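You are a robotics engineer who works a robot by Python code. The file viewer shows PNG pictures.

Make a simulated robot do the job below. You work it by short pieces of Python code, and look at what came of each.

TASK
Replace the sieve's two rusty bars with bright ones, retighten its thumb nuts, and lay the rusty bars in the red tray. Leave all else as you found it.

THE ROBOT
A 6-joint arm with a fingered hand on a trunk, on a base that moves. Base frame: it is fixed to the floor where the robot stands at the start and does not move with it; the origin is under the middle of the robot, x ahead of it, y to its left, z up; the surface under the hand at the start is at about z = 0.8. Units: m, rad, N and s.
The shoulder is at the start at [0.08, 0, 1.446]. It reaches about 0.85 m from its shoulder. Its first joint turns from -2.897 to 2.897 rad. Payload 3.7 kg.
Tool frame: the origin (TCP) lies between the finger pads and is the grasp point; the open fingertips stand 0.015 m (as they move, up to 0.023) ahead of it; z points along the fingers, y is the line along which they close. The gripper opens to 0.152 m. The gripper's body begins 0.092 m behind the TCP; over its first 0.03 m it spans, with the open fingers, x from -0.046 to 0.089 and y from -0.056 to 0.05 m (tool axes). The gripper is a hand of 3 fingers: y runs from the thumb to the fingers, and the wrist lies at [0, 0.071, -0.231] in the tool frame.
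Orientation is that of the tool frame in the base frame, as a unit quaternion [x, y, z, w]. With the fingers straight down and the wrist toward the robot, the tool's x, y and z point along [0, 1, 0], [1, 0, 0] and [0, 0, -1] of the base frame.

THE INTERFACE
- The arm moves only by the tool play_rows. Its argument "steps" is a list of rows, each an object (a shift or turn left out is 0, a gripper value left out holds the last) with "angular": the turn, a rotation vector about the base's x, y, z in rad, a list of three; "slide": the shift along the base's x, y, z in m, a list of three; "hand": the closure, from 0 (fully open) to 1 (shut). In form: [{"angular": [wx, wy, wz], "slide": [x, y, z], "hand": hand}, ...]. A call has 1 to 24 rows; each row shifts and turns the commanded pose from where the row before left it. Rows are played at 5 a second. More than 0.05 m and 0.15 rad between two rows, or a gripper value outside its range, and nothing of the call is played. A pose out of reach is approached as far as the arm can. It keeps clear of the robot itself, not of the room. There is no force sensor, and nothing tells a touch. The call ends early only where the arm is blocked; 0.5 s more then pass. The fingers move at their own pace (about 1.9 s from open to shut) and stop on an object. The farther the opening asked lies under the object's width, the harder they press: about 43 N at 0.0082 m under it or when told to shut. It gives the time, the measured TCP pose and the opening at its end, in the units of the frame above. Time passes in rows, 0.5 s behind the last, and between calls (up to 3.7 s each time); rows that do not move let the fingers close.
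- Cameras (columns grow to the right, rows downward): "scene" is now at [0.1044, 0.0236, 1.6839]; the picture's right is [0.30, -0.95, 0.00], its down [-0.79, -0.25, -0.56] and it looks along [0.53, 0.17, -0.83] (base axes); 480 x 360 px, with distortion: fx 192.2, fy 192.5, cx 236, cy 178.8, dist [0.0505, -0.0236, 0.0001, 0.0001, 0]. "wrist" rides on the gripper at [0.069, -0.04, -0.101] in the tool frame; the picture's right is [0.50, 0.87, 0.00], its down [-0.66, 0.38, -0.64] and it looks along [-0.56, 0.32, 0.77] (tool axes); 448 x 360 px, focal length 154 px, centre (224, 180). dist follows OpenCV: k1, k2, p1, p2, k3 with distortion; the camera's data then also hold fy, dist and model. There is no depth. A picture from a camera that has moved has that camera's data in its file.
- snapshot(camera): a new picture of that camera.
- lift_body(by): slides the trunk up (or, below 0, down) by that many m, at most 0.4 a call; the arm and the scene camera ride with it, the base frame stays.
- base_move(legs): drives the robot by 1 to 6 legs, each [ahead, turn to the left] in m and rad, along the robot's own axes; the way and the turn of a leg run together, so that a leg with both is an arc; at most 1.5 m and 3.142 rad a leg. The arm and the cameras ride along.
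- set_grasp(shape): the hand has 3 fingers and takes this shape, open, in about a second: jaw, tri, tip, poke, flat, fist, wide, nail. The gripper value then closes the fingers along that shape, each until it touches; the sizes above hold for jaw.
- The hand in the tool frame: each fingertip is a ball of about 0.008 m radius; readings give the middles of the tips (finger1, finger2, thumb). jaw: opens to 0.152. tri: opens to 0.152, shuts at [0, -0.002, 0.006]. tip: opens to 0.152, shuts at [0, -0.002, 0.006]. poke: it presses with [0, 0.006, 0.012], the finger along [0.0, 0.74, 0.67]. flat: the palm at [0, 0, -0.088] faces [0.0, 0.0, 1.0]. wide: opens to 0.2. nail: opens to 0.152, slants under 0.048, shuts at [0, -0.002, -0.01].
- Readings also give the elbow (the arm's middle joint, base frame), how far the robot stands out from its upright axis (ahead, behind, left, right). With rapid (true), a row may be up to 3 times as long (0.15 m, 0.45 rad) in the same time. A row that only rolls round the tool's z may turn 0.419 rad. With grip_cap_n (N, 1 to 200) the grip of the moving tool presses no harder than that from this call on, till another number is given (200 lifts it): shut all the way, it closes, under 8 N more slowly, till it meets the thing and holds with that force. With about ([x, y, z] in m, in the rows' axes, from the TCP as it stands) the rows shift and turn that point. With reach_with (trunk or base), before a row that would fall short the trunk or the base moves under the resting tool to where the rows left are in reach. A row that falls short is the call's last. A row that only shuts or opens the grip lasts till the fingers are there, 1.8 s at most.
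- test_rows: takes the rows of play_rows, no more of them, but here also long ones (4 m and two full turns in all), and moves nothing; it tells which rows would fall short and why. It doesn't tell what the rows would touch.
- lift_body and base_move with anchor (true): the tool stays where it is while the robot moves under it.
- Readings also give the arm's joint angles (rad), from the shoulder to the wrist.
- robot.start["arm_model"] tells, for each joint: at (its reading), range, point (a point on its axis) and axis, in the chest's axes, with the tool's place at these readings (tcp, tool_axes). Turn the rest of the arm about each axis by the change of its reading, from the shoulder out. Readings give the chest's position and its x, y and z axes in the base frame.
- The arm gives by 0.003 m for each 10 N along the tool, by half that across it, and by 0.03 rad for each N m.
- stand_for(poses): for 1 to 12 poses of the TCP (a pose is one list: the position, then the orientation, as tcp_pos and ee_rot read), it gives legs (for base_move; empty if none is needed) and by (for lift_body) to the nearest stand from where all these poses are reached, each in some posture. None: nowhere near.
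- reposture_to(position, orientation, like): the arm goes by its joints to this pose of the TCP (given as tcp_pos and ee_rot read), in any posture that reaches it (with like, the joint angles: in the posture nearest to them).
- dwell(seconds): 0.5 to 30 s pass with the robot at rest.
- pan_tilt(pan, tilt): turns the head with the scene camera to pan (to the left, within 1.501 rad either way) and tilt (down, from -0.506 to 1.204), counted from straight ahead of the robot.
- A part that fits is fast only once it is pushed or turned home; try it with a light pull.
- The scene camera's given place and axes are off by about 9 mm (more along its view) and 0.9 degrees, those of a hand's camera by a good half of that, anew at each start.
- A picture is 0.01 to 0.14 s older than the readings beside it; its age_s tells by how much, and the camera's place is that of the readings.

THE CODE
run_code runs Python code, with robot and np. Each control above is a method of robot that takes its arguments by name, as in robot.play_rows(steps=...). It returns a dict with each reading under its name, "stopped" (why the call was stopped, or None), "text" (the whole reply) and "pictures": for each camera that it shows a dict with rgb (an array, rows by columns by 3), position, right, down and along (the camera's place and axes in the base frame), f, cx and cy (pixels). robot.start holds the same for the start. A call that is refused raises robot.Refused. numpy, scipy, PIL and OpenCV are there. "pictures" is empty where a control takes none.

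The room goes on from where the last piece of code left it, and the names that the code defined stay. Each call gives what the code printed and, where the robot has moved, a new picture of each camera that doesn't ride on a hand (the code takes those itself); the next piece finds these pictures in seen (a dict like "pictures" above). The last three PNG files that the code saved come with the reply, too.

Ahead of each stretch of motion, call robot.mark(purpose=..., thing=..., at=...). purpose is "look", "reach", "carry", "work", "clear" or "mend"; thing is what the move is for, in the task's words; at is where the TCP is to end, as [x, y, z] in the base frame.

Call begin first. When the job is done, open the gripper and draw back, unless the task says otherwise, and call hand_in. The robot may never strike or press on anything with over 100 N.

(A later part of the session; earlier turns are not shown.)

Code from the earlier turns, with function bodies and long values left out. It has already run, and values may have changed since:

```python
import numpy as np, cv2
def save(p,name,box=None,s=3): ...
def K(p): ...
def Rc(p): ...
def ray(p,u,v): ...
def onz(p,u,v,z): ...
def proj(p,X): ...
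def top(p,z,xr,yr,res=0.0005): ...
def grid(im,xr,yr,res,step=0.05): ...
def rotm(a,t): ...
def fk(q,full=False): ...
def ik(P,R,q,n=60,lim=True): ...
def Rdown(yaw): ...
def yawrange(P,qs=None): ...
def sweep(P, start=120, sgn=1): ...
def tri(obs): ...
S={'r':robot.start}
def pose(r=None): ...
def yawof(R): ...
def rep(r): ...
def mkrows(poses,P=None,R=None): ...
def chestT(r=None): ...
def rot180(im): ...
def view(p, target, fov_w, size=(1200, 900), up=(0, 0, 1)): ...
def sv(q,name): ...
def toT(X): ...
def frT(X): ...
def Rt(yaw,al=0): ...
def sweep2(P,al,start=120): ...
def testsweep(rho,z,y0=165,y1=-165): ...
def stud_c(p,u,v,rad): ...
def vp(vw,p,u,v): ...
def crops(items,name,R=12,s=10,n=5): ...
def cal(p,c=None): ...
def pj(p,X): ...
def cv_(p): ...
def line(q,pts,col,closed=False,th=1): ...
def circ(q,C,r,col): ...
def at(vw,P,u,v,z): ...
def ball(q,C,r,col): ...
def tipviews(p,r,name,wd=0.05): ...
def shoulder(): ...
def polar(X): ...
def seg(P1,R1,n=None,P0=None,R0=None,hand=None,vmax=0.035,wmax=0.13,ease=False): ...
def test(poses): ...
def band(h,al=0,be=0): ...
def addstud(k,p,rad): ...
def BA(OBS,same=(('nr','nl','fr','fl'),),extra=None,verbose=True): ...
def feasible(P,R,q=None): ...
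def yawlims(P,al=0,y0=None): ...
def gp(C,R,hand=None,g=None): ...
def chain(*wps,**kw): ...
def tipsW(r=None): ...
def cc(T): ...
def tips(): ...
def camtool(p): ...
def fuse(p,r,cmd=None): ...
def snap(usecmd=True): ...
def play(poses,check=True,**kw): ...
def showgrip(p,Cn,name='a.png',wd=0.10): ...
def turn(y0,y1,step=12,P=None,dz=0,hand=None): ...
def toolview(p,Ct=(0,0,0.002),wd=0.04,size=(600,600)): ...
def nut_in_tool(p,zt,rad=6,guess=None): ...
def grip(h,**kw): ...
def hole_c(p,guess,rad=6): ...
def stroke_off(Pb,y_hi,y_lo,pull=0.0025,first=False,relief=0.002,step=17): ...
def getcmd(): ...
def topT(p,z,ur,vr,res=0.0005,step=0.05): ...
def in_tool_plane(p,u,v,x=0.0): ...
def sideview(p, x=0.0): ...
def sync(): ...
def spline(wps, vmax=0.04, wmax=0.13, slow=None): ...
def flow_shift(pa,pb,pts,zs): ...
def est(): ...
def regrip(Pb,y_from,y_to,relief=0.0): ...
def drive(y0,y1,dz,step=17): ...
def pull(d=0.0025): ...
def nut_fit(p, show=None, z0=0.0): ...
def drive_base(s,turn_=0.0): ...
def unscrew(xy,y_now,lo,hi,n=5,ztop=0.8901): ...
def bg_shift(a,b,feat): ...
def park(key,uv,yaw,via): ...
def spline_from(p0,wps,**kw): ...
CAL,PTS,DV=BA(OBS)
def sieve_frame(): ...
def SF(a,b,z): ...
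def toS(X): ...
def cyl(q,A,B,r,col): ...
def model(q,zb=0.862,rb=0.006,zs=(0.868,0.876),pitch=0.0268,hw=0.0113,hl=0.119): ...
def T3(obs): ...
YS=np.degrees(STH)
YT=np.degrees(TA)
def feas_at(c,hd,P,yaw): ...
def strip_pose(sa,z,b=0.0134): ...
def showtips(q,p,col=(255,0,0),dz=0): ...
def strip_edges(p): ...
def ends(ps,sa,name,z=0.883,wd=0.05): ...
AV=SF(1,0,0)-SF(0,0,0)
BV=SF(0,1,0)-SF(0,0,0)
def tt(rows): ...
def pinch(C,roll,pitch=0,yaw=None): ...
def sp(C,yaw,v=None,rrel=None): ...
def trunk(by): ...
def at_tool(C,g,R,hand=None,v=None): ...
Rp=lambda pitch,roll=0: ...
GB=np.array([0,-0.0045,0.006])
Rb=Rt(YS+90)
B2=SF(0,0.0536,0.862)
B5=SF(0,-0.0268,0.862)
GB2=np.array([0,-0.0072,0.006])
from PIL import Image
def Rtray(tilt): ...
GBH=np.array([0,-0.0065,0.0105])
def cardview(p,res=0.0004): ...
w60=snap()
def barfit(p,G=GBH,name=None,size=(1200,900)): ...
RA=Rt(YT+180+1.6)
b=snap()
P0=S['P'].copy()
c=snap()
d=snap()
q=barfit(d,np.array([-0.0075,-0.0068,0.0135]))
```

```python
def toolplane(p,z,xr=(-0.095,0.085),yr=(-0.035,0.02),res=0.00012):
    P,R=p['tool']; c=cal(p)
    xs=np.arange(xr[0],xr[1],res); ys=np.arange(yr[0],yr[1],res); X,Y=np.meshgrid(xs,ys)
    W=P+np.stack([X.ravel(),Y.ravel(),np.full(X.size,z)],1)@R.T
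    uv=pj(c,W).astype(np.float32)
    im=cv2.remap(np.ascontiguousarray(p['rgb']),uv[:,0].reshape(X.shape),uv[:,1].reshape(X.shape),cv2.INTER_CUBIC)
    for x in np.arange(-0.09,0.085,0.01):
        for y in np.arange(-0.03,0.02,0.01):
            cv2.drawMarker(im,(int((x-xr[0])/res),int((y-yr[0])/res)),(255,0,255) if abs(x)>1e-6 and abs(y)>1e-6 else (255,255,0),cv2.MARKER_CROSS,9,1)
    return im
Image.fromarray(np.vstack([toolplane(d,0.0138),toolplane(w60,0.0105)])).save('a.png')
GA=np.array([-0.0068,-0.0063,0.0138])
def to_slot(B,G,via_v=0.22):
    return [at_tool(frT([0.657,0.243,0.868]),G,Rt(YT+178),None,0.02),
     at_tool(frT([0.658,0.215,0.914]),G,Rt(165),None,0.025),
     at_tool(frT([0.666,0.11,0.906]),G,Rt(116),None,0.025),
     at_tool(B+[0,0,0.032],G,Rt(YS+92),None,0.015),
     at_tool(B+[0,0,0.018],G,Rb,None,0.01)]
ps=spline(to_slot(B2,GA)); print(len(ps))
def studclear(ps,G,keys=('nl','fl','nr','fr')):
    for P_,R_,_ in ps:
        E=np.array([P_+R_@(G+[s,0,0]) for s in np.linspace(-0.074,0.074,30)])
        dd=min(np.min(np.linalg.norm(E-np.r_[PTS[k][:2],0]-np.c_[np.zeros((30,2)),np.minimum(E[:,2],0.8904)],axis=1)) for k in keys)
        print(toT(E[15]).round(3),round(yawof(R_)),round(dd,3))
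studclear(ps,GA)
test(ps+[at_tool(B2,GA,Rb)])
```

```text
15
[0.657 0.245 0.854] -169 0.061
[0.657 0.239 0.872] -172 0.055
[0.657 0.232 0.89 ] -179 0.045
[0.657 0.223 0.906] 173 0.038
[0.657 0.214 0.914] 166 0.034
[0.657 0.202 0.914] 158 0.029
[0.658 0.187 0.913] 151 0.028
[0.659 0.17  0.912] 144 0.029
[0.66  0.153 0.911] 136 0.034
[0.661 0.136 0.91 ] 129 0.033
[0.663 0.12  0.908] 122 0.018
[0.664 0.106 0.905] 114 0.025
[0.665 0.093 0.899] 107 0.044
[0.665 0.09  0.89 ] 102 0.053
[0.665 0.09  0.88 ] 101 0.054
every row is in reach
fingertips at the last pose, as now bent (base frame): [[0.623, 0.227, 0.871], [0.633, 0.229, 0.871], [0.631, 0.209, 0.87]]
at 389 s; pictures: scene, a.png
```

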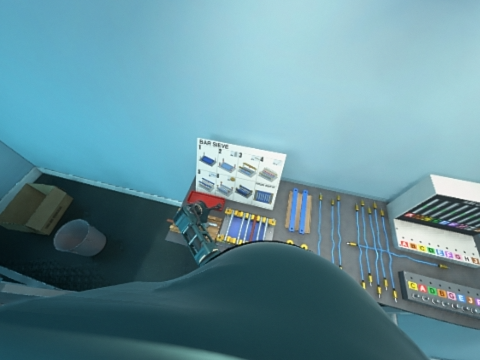

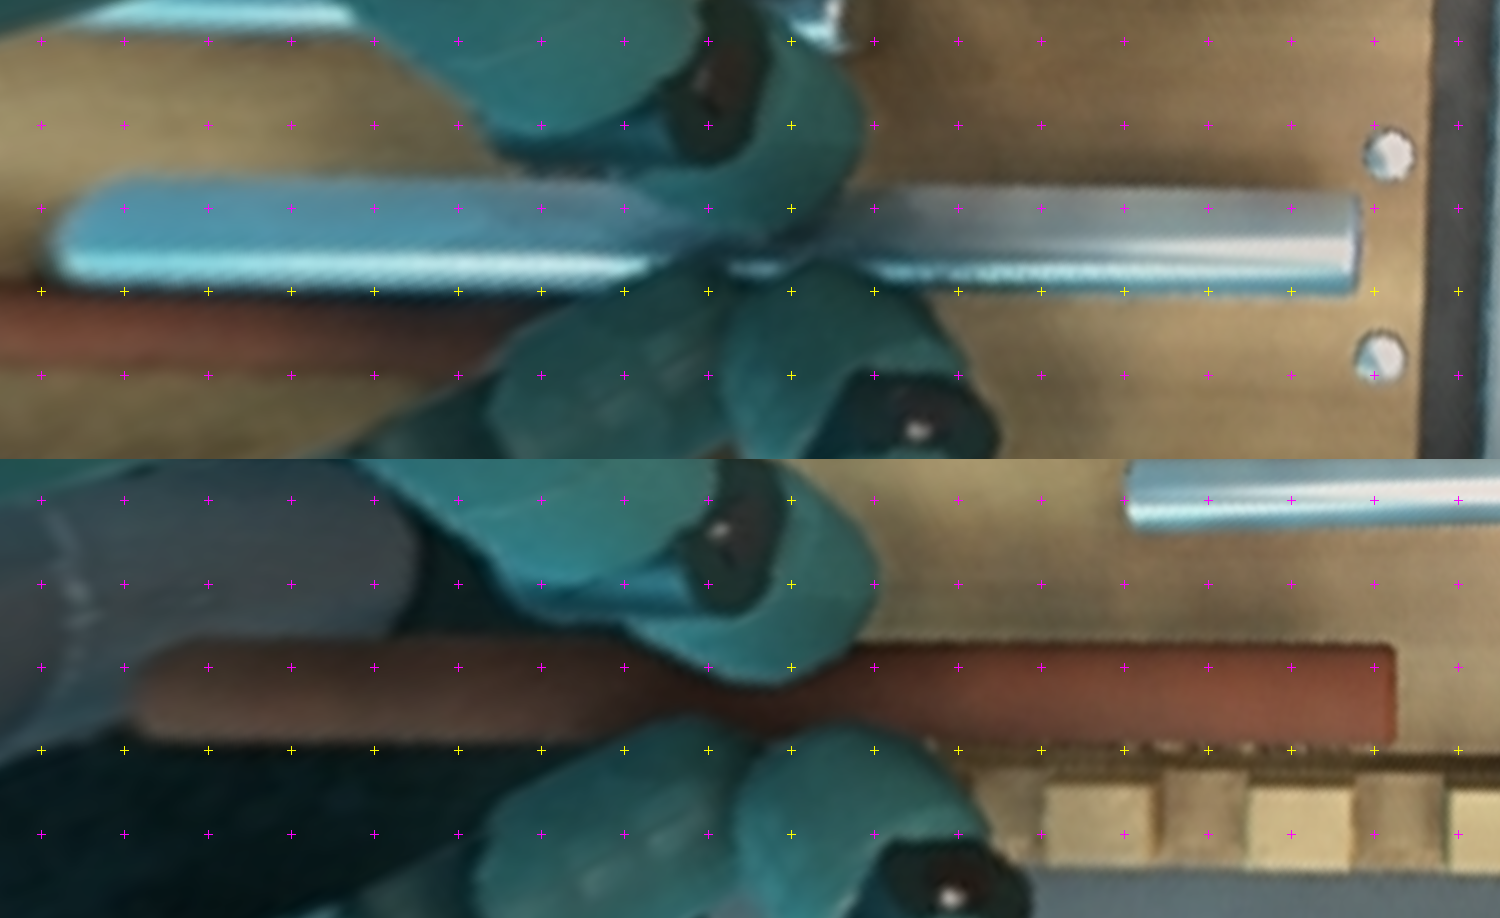

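```python
GA=np.array([-0.0053,-0.0072,0.012])
wps=to_slot(B2,GA); wps[2]=at_tool(frT([0.666,0.108,0.909]),GA,Rt(116),None,0.025); wps[-1]=at_tool(B2+[0,0,0.016],GA,Rb,None,0.01)
play(spline(wps)); tips()
w64=snap()
def topS(p,z,ar=(-0.09,0.09),br=(0.02,0.09),res=0.00012):
    c=cal(p); As=np.arange(ar[1],ar[0],-res); Bs=np.arange(br[0],br[1],res); A,B=np.meshgrid(As,Bs)
    W=SF(0,0,z)+A.ravel()[:,None]*AV+B.ravel()[:,None]*BV
    uv=pj(c,W).astype(np.float32)
    im=cv2.remap(np.ascontiguousarray(p['rgb']),uv[:,0].reshape(A.shape),uv[:,1].reshape(A.shape),cv2.INTER_CUBIC)
    for a_ in np.arange(-0.08,0.081,0.01):
        for b_ in 0.0268*np.arange(-4,4.1,0.5):
            cv2.drawMarker(im,(int((ar[1]-a_)/res),int((b_-br[0])/res)),(255,0,255) if abs(a_)>1e-6 else (255,255,0),cv2.MARKER_CROSS,9,1)
    return im
Image.fromarray(np.vstack([topS(w64,0.868),topS(w64,0.878)])).save('a.png'); save(w64,'b.png')
```

```text
t 392.3 P [0.6286 0.2263 0.8885] yaw 100.6 z [ 0.002 -0.004 -1.   ] w 0.0095 stopped None q [-0.616, 0.209, 0.0, 1.382, -0.62, -1.948, -1.119] chest [0.2712, 0.031, 1.476]
  dev mm [-1.4 -0.4 -1.5] deg [-0.22 -0.14 -0.14]
tips [[0.0048, 0.0019, 0.0058], [-0.0044, 0.0031, 0.005], [-0.0003, -0.0167, 0.0053]] centre tool (array([-0.001 , -0.0065,  0.0054]), np.float64(0.01020693503395891)) world [0.6308 0.2201 0.8831]
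at 392 s; pictures: scene, a.png, b.png
```

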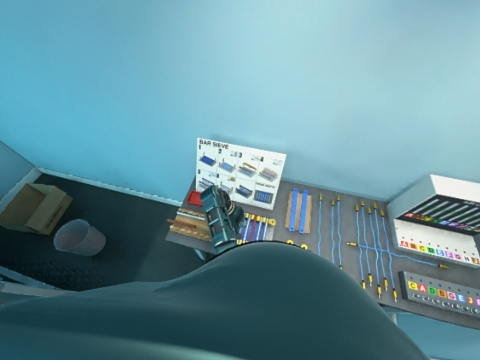

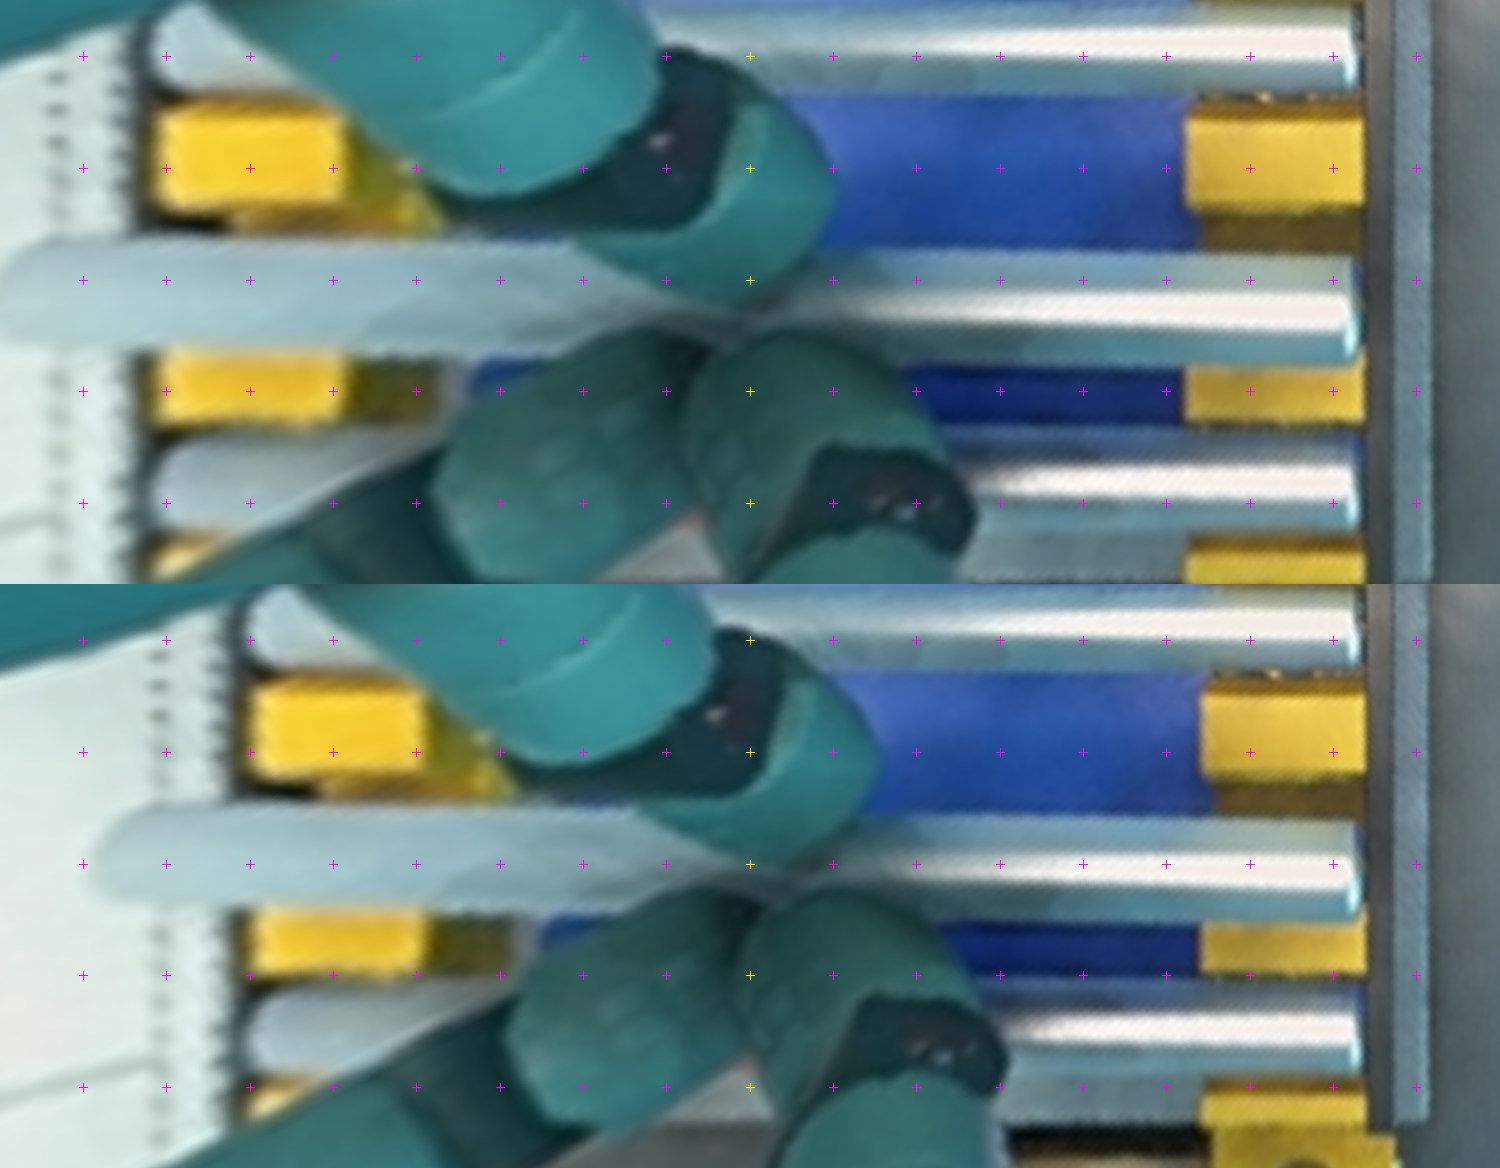

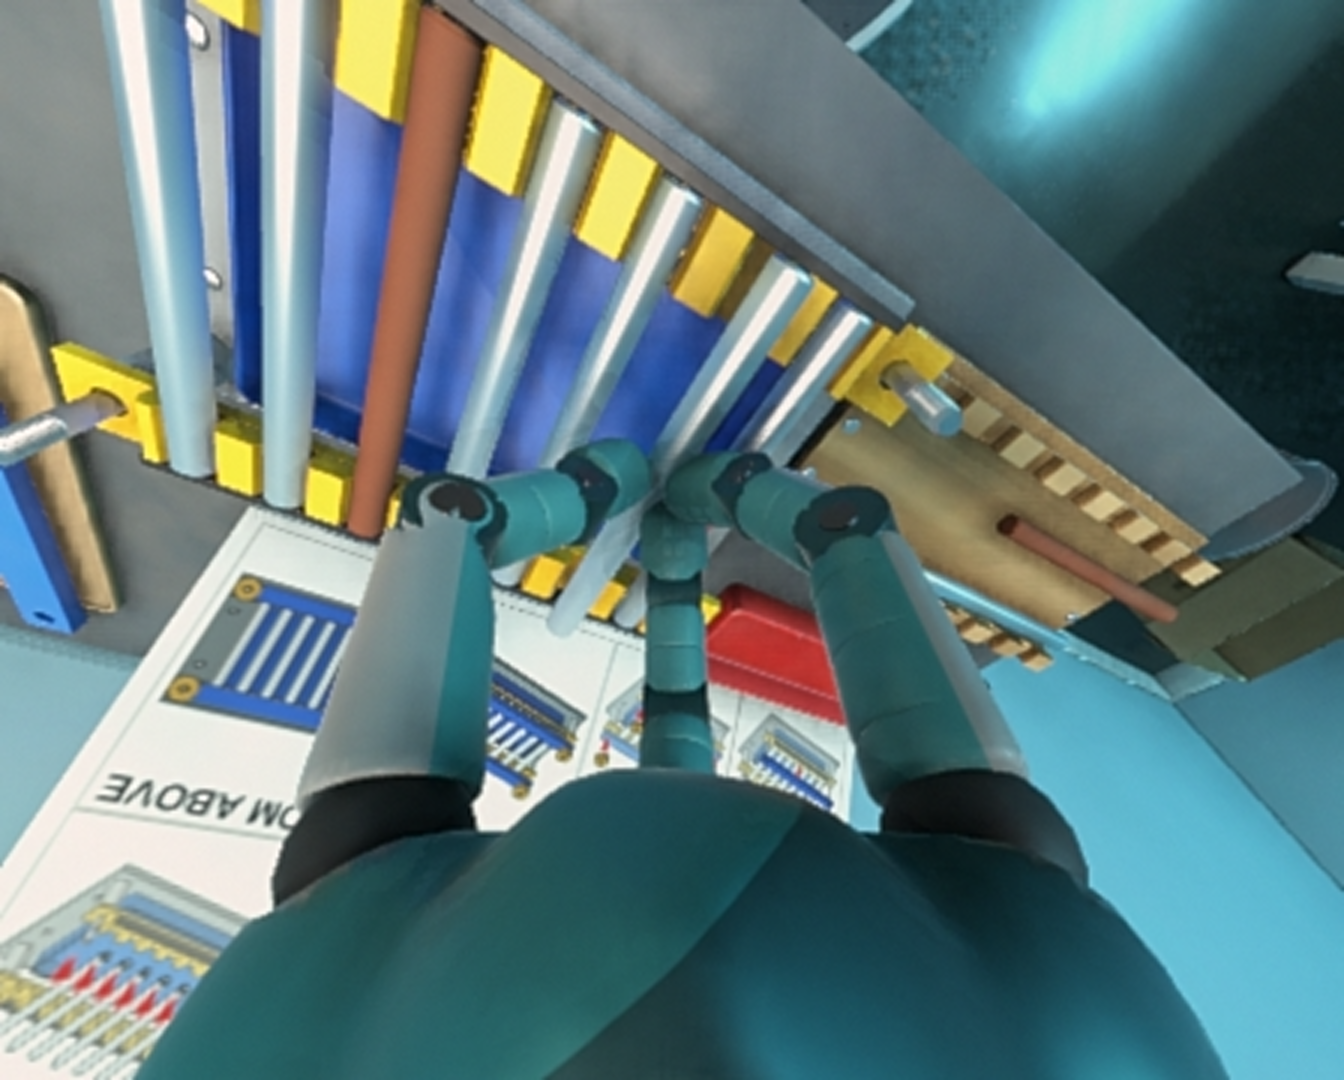

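```python
Rb2=Rt(YS+90.6); Bc=B2+0.0002*AV
play([at_tool(Bc+[0,0,dz],GA,Rb2) for dz in (0.013,0.010,0.0075,0.005,0.003)]); tips()
w65=snap()
Image.fromarray(np.vstack([topS(w65,0.866),toolplane(w65,0.0138)])).save('a.png'); save(w65,'b.png',(100,40,340,240),5)
```

```text
t 393.6 P [0.6299 0.2282 0.8769] yaw 101.1 z [ 0.    -0.004 -1.   ] w 0.0095 stopped None q [-0.616, 0.216, 0.0, 1.323, -0.611, -1.901, -1.094] chest [0.2712, 0.0309, 1.476]
  dev mm [-0.2  1.5 -0.1] deg [-0.23 -0.02 -0.16]
tips [[0.0048, 0.0019, 0.0058], [-0.0044, 0.0031, 0.005], [-0.0003, -0.0167, 0.0053]] centre tool (array([-0.001 , -0.0065,  0.0054]), np.float64(0.01020693503395891)) world [0.6321 0.222  0.8715]
at 394 s; pictures: scene, a.png, b.png
```

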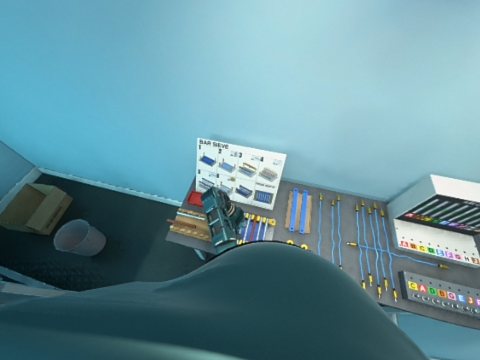

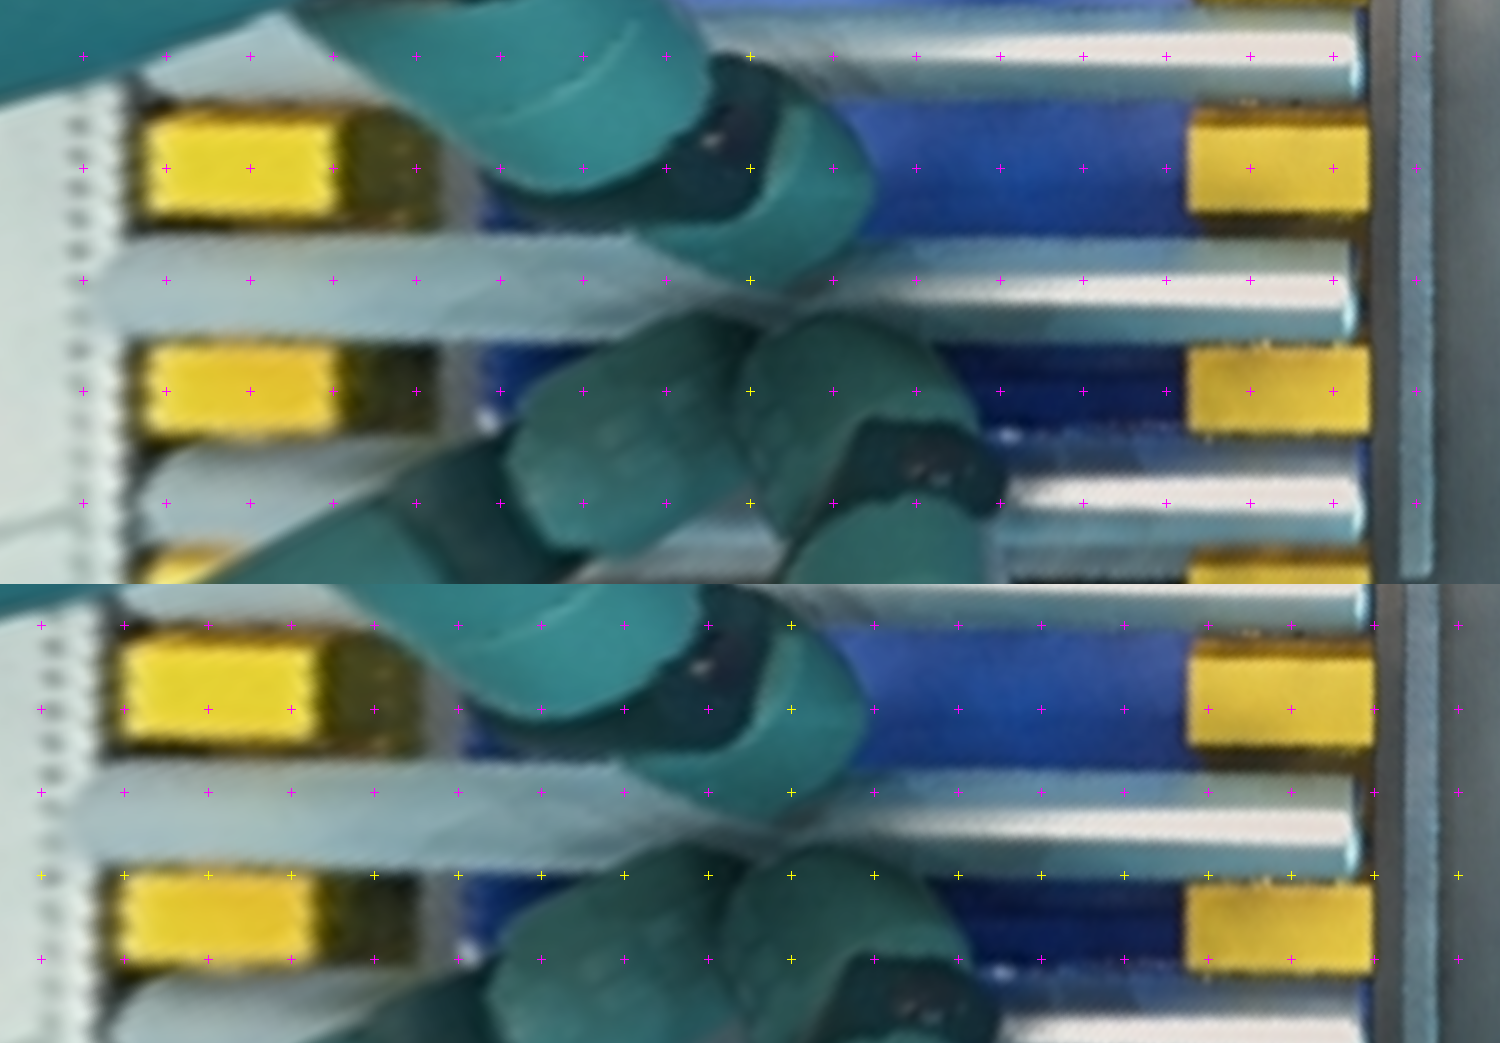

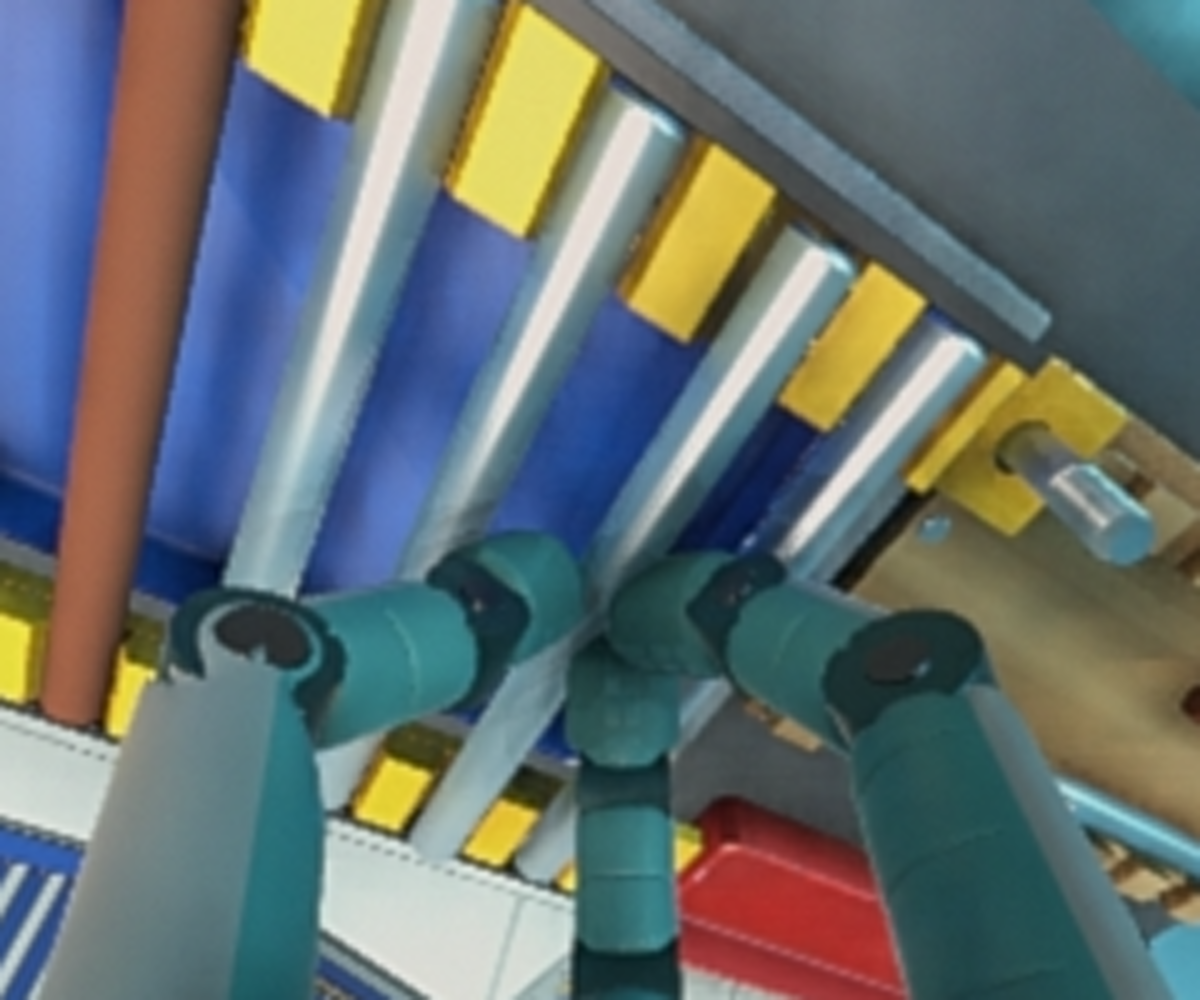

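```python
Bc=B2-0.0006*AV-0.0008*BV
play([at_tool(Bc+[0,0,dz],GA,Rb2) for dz in (0.002,0.0005,-0.0007)]); tips()
a=snap()
robot.mark(purpose='clear',thing='bright bar (first)',at=(S['P']+[0,0,0.015]).tolist())
grip(0.85); tips()
w66=snap()
Image.fromarray(np.vstack([topS(a,0.866),topS(w66,0.866)])).save('a.png')
```

```text
t 394.5 P [0.6298 0.2253 0.8747] yaw 101.1 z [ 0.    -0.004 -1.   ] w 0.0095 stopped None q [-0.614, 0.215, 0.0, 1.316, -0.611, -1.892, -1.091] chest [0.2712, 0.0309, 1.476]
  dev mm [ 0.3 -0.5  1.4] deg [-0.23 -0.02 -0.16]
tips [[0.0048, 0.0019, 0.0058], [-0.0044, 0.0031, 0.005], [-0.0003, -0.0167, 0.0053]] centre tool (array([-0.001 , -0.0065,  0.0054]), np.float64(0.01020693503395891)) world [0.632  0.2191 0.8693]
t 395.8 P [0.6301 0.2258 0.8742] yaw 101.0 z [ 0.002 -0.004 -1.   ] w 0.0239 stopped None q [-0.614, 0.215, 0.0, 1.316, -0.611, -1.89, -1.089] chest [0.2706, 0.03, 1.4769]
  dev mm [0.6 0.  0.9] deg [-0.22 -0.14 -0.27]
tips [[0.016, 0.0094, 0.0057], [-0.0157, 0.0098, 0.0049], [0.0001, -0.0195, 0.0056]] centre tool (array([ 0.    , -0.0006,  0.0054]), np.float64(0.01886756986719124)) world [0.6302 0.2252 0.8688]
at 396 s; pictures: scene, a.png
```

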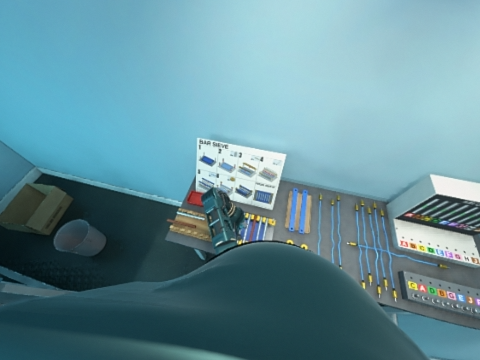

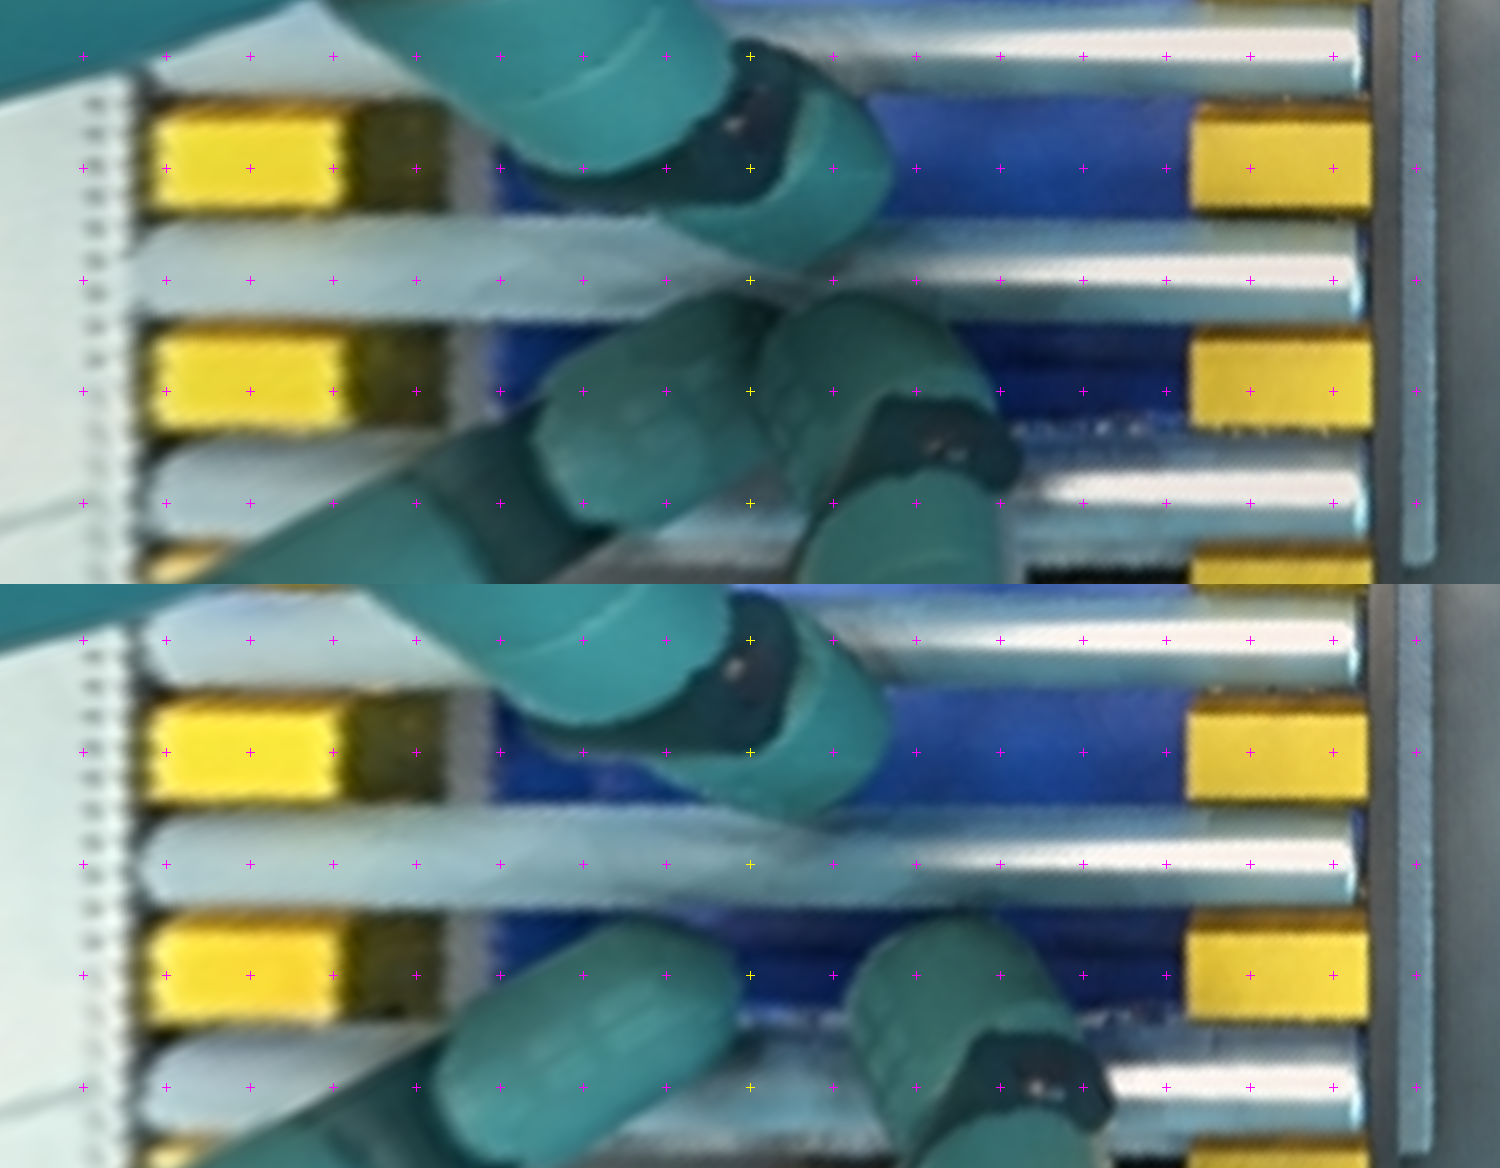

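```python
robot.mark(purpose='reach',thing='rusty bar (right one)',at=at_tool(B5+[0,0,0.002],GB,Rb)[0].tolist())
wps=[(S['P']+[0,0,0.012],S['R'],None,0.008),
     at_tool((B2+B5)/2+[0,0,0.026],GB,Rb,None,0.025),
     at_tool(B5+[0,0,0.020],GB,Rb,None,0.02)]
play(spline(wps)); tips()
w67=snap()
im=topS(w67,0.862,br=(-0.06,0.01))
for t in w67['tool'][0]+w67['tips']@w67['tool'][1].T:
    s=toS(t); cv2.circle(im,(int((0.09-s[0])/0.00012),int((s[1]+0.06)/0.00012)),66,(255,0,0),1)
Image.fromarray(im).save('a.png')
```

```text
t 397.5 P [0.6496 0.1469 0.8874] yaw 100.6 z [ 0.002  0.    -1.   ] w 0.0223 stopped None q [-0.4, 0.108, 0.0, 1.51, -0.674, -1.838, -1.318] chest [0.2708, 0.0301, 1.4769]
  dev mm [-1.   0.8 -0.6] deg [ 0.01 -0.11 -0.14]
tips [[0.0164, 0.01, 0.0061], [-0.0175, 0.0101, 0.0069], [0.0004, -0.0185, 0.0059]] centre tool (array([-0.0006,  0.0008,  0.0063]), np.float64(0.019314638487131688)) world [0.65   0.1478 0.8811]
at 397 s; pictures: scene, a.png
```

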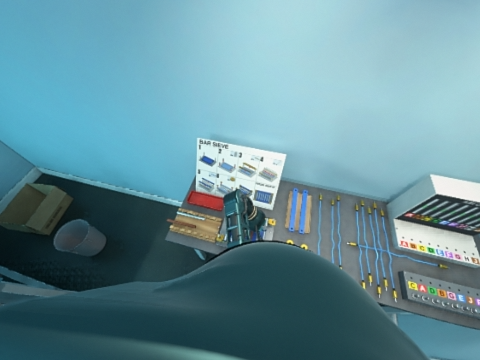

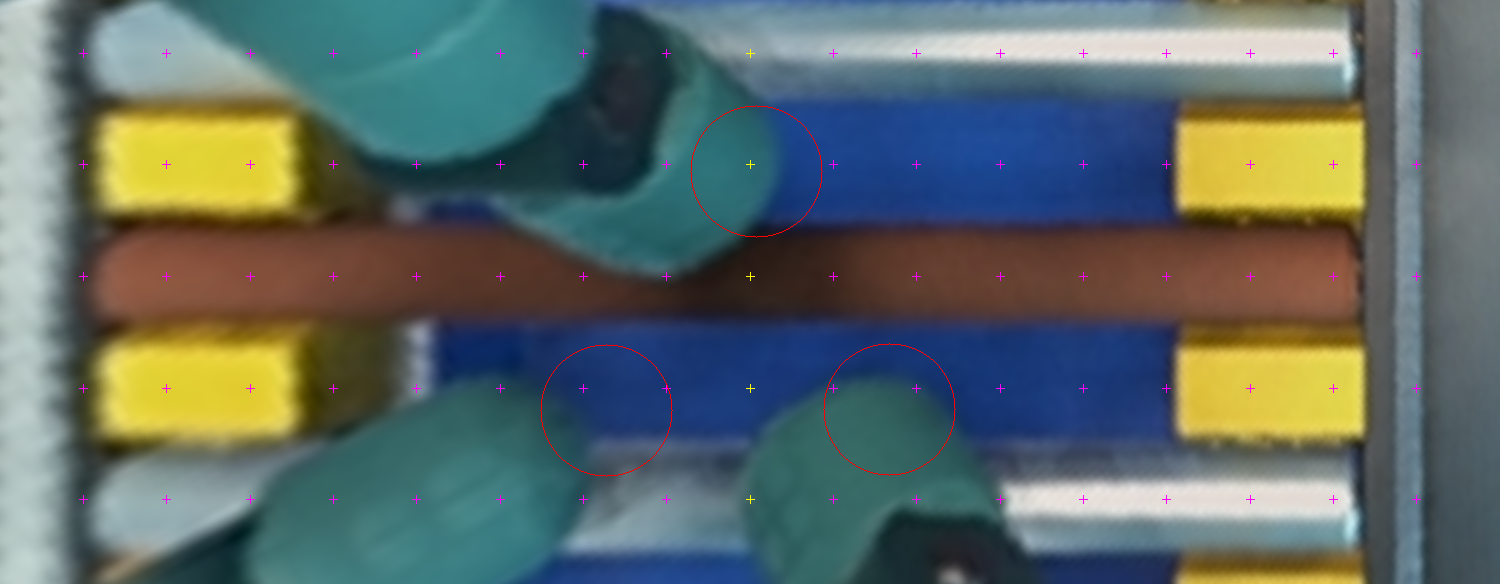

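```python
B5c=B5-0.0012*BV
play([at_tool(B5c+[0,0,dz],GB,Rb) for dz in (0.012,0.006,0.003,0.002)]); tips()
play([at_tool(B5+[0,0,0.002],GB2,Rb,1.0),at_tool(B5+[0,0,0.002],GB2,Rb)],grip_cap_n=15); grip(1.0); tips()
a=snap()
CN=frT([0.648,0.222,0.8195])
robot.mark(purpose='carry',thing='rusty bar (right one), to wait on the rack',at=at_tool(CN,GBH,Rt(YT+90))[0].tolist())
P0=S['P'].copy(); play([(P0+[0,0,dz],Rb,None) for dz in (0.001,0.0025,0.0045,0.007)]); tips()
w68=snap()
Image.fromarray(np.vstack([toolplane(a,0.0115),toolplane(w68,0.0115)])).save('a.png')
```

```text
t 398.7 P [0.65   0.1439 0.8717] yaw 100.7 z [ 0.004 -0.002 -1.   ] w 0.0225 stopped None q [-0.396, 0.113, 0.0, 1.442, -0.668, -1.784, -1.279] chest [0.2703, 0.0303, 1.4769]
  dev mm [-0.8 -1.   1.7] deg [-0.09 -0.24 -0.02]
tips [[0.0164, 0.01, 0.0061], [-0.0169, 0.0103, 0.006], [0.0002, -0.0177, 0.0048]] centre tool (array([-0.0003,  0.0012,  0.0056]), np.float64(0.01890497888789626)) world [0.6501 0.1451 0.8661]
t 399.6 P [0.6504 0.1489 0.8716] yaw 100.7 z [ 0.004 -0.002 -1.   ] w 0.0111 stopped None q [-0.403, 0.117, 0.0, 1.436, -0.665, -1.789, -1.274] chest [0.2701, 0.0314, 1.4755]
  dev mm [0.3 0.2 1.6] deg [-0.09 -0.24 -0.02]
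t 400.3 P [0.6485 0.1488 0.8706] yaw 100.7 z [ 0.002 -0.002 -1.   ] w 0.0099 stopped None q [-0.405, 0.117, 0.0, 1.435, -0.665, -1.787, -1.272] chest [0.2705, 0.0314, 1.4755]
  dev mm [-1.6  0.1  0.6] deg [-0.1  -0.12 -0.02]
tips [[0.0058, 0.0021, 0.005], [-0.0062, 0.003, 0.0048], [0.0003, -0.0185, 0.006]] centre tool (array([-0.0009, -0.0071,  0.0053]), np.float64(0.011427740928854282)) world [0.6507 0.1419 0.8653]
t 401.6 P [0.6498 0.1495 0.8776] yaw 100.6 z [ 0.005 -0.006 -1.   ] w 0.0098 stopped None q [-0.407, 0.117, 0.0, 1.459, -0.668, -1.808, -1.285] chest [0.2705, 0.0313, 1.4755]
  dev mm [-0.3  0.8  0.6] deg [-0.32 -0.26 -0.14]
tips [[0.0058, 0.0021, 0.005], [-0.0062, 0.003, 0.0048], [0.0007, -0.0191, 0.007]] centre tool (array([-0.001 , -0.0075,  0.0056]), np.float64(0.011728141809347224)) world [0.6521 0.1423 0.872 ]
at 402 s; pictures: scene, a.png
```

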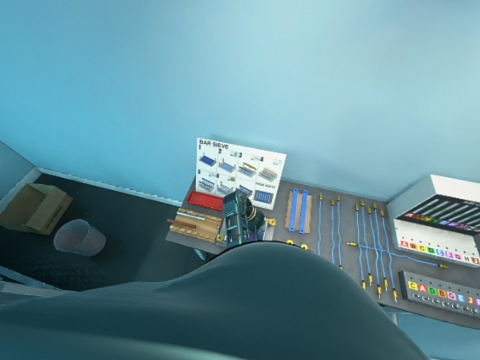

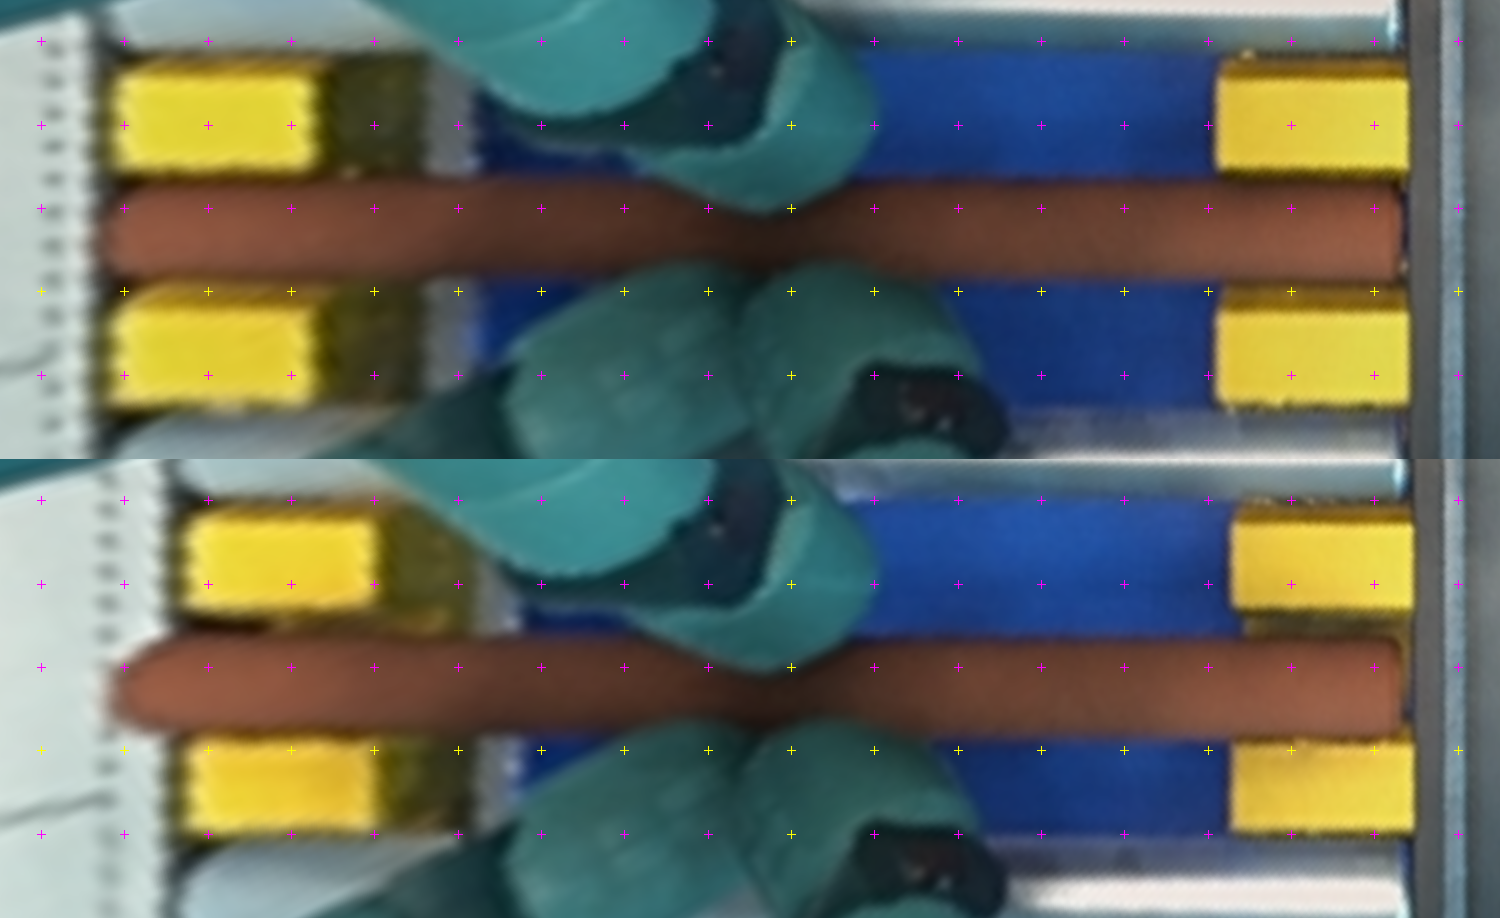

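```python
G2=np.array([-0.0005,-0.0075,0.0115]); RN=Rt(YT+90)
wps=[(S['P']+[0,0,0.014],Rb,None,0.010),
     at_tool(frT([0.666,0.055,0.905]),G2,Rt(110),None,0.025),
     at_tool(frT([0.662,0.125,0.911]),G2,Rt(113),None,0.035),
     at_tool(frT([0.654,0.200,0.903]),G2,Rt(107),None,0.035),
     at_tool(frT([0.649,0.221,0.872]),G2,RN,None,0.022),
     at_tool(CN+[0,0,0.018],G2,RN,None,0.018)]
ps=spline(wps); studclear(ps,G2); test(ps+[at_tool(CN,G2,RN)])
```

```text
[0.665 0.009 0.875] 101 0.081
[0.665 0.013 0.886] 103 0.082
[0.664 0.035 0.899] 107 0.1
[0.663 0.062 0.906] 110 0.071
[0.661 0.095 0.91 ] 112 0.039
[0.659 0.13  0.911] 113 0.021
[0.656 0.167 0.909] 110 0.023
[0.652 0.197 0.904] 107 0.049
[0.649 0.213 0.891] 104 0.066
[0.646 0.221 0.871] 101 0.076
[0.646 0.222 0.854] 101 0.077
[0.645 0.222 0.838] 101 0.077
would fall short: row 8 (row 8: joint 5 at its end (1 is at the shoulder); short by 0.02 m and 0.035 rad; another posture of the arm reaches the last pose; with reach_with the robot looks for a place from which the rows are in reach)
fingertips at the last pose, as now bent (base frame): [[0.582, 0.355, 0.826], [0.594, 0.358, 0.826], [0.592, 0.335, 0.824]]
at 402 s; pictures: scene
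```

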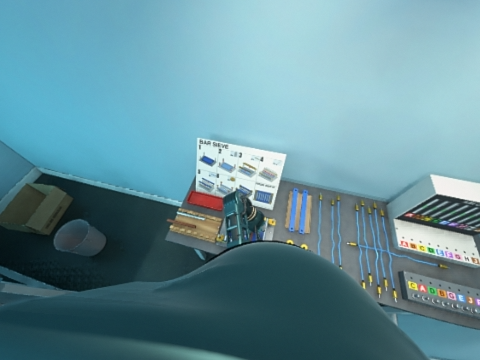

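```python
wps=[(S['P']+[0,0,0.014],Rb,None,0.010),
     at_tool(frT([0.666,0.055,0.905]),G2,Rt(112),None,0.025),
     at_tool(frT([0.662,0.125,0.912]),G2,Rt(119),None,0.035),
     at_tool(frT([0.654,0.205,0.904]),G2,Rt(119),None,0.035),
     at_tool(frT([0.649,0.223,0.868]),G2,Rt(108),None,0.022),
     at_tool(CN+[0,0,0.018],G2,RN,None,0.018)]
ps=spline(wps); studclear(ps,G2); t=test(ps+[at_tool(CN,G2,RN)])
if t.startswith('every'):
    play(ps); w69=snap()
    im=np.array(topT(cal(w69),0.819,(0.56,0.74),(0.16,0.30),0.00018,0.02)); Image.fromarray(im).save('a.png'); save(w69,'b.png')
```

```text
[0.665 0.009 0.875] 101 0.081
[0.665 0.013 0.886] 103 0.081
[0.664 0.036 0.899] 108 0.098
[0.663 0.063 0.907] 113 0.067
[0.661 0.096 0.911] 116 0.034
[0.659 0.13  0.912] 119 0.024
[0.656 0.168 0.91 ] 119 0.021
[0.652 0.2   0.905] 119 0.04
[0.649 0.214 0.894] 115 0.057
[0.647 0.222 0.872] 109 0.071
[0.646 0.223 0.854] 105 0.075
[0.645 0.222 0.838] 101 0.077
every row is in reach
fingertips at the last pose, as now bent (base frame): [[0.582, 0.355, 0.826], [0.594, 0.358, 0.826], [0.593, 0.335, 0.824]]
t 404.5 P [0.5872 0.3531 0.8495] yaw 101.2 z [ 0.004 -0.004 -1.   ] w 0.0098 stopped None q [-0.892, 0.55, 0.0, 0.667, -0.454, -1.758, -0.684] chest [0.271, 0.0305, 1.4755]
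  dev mm [-1.8 -0.5  0.5] deg [-0.21 -0.25 -0.21]
at 404 s; pictures: scene, a.png, b.png
```

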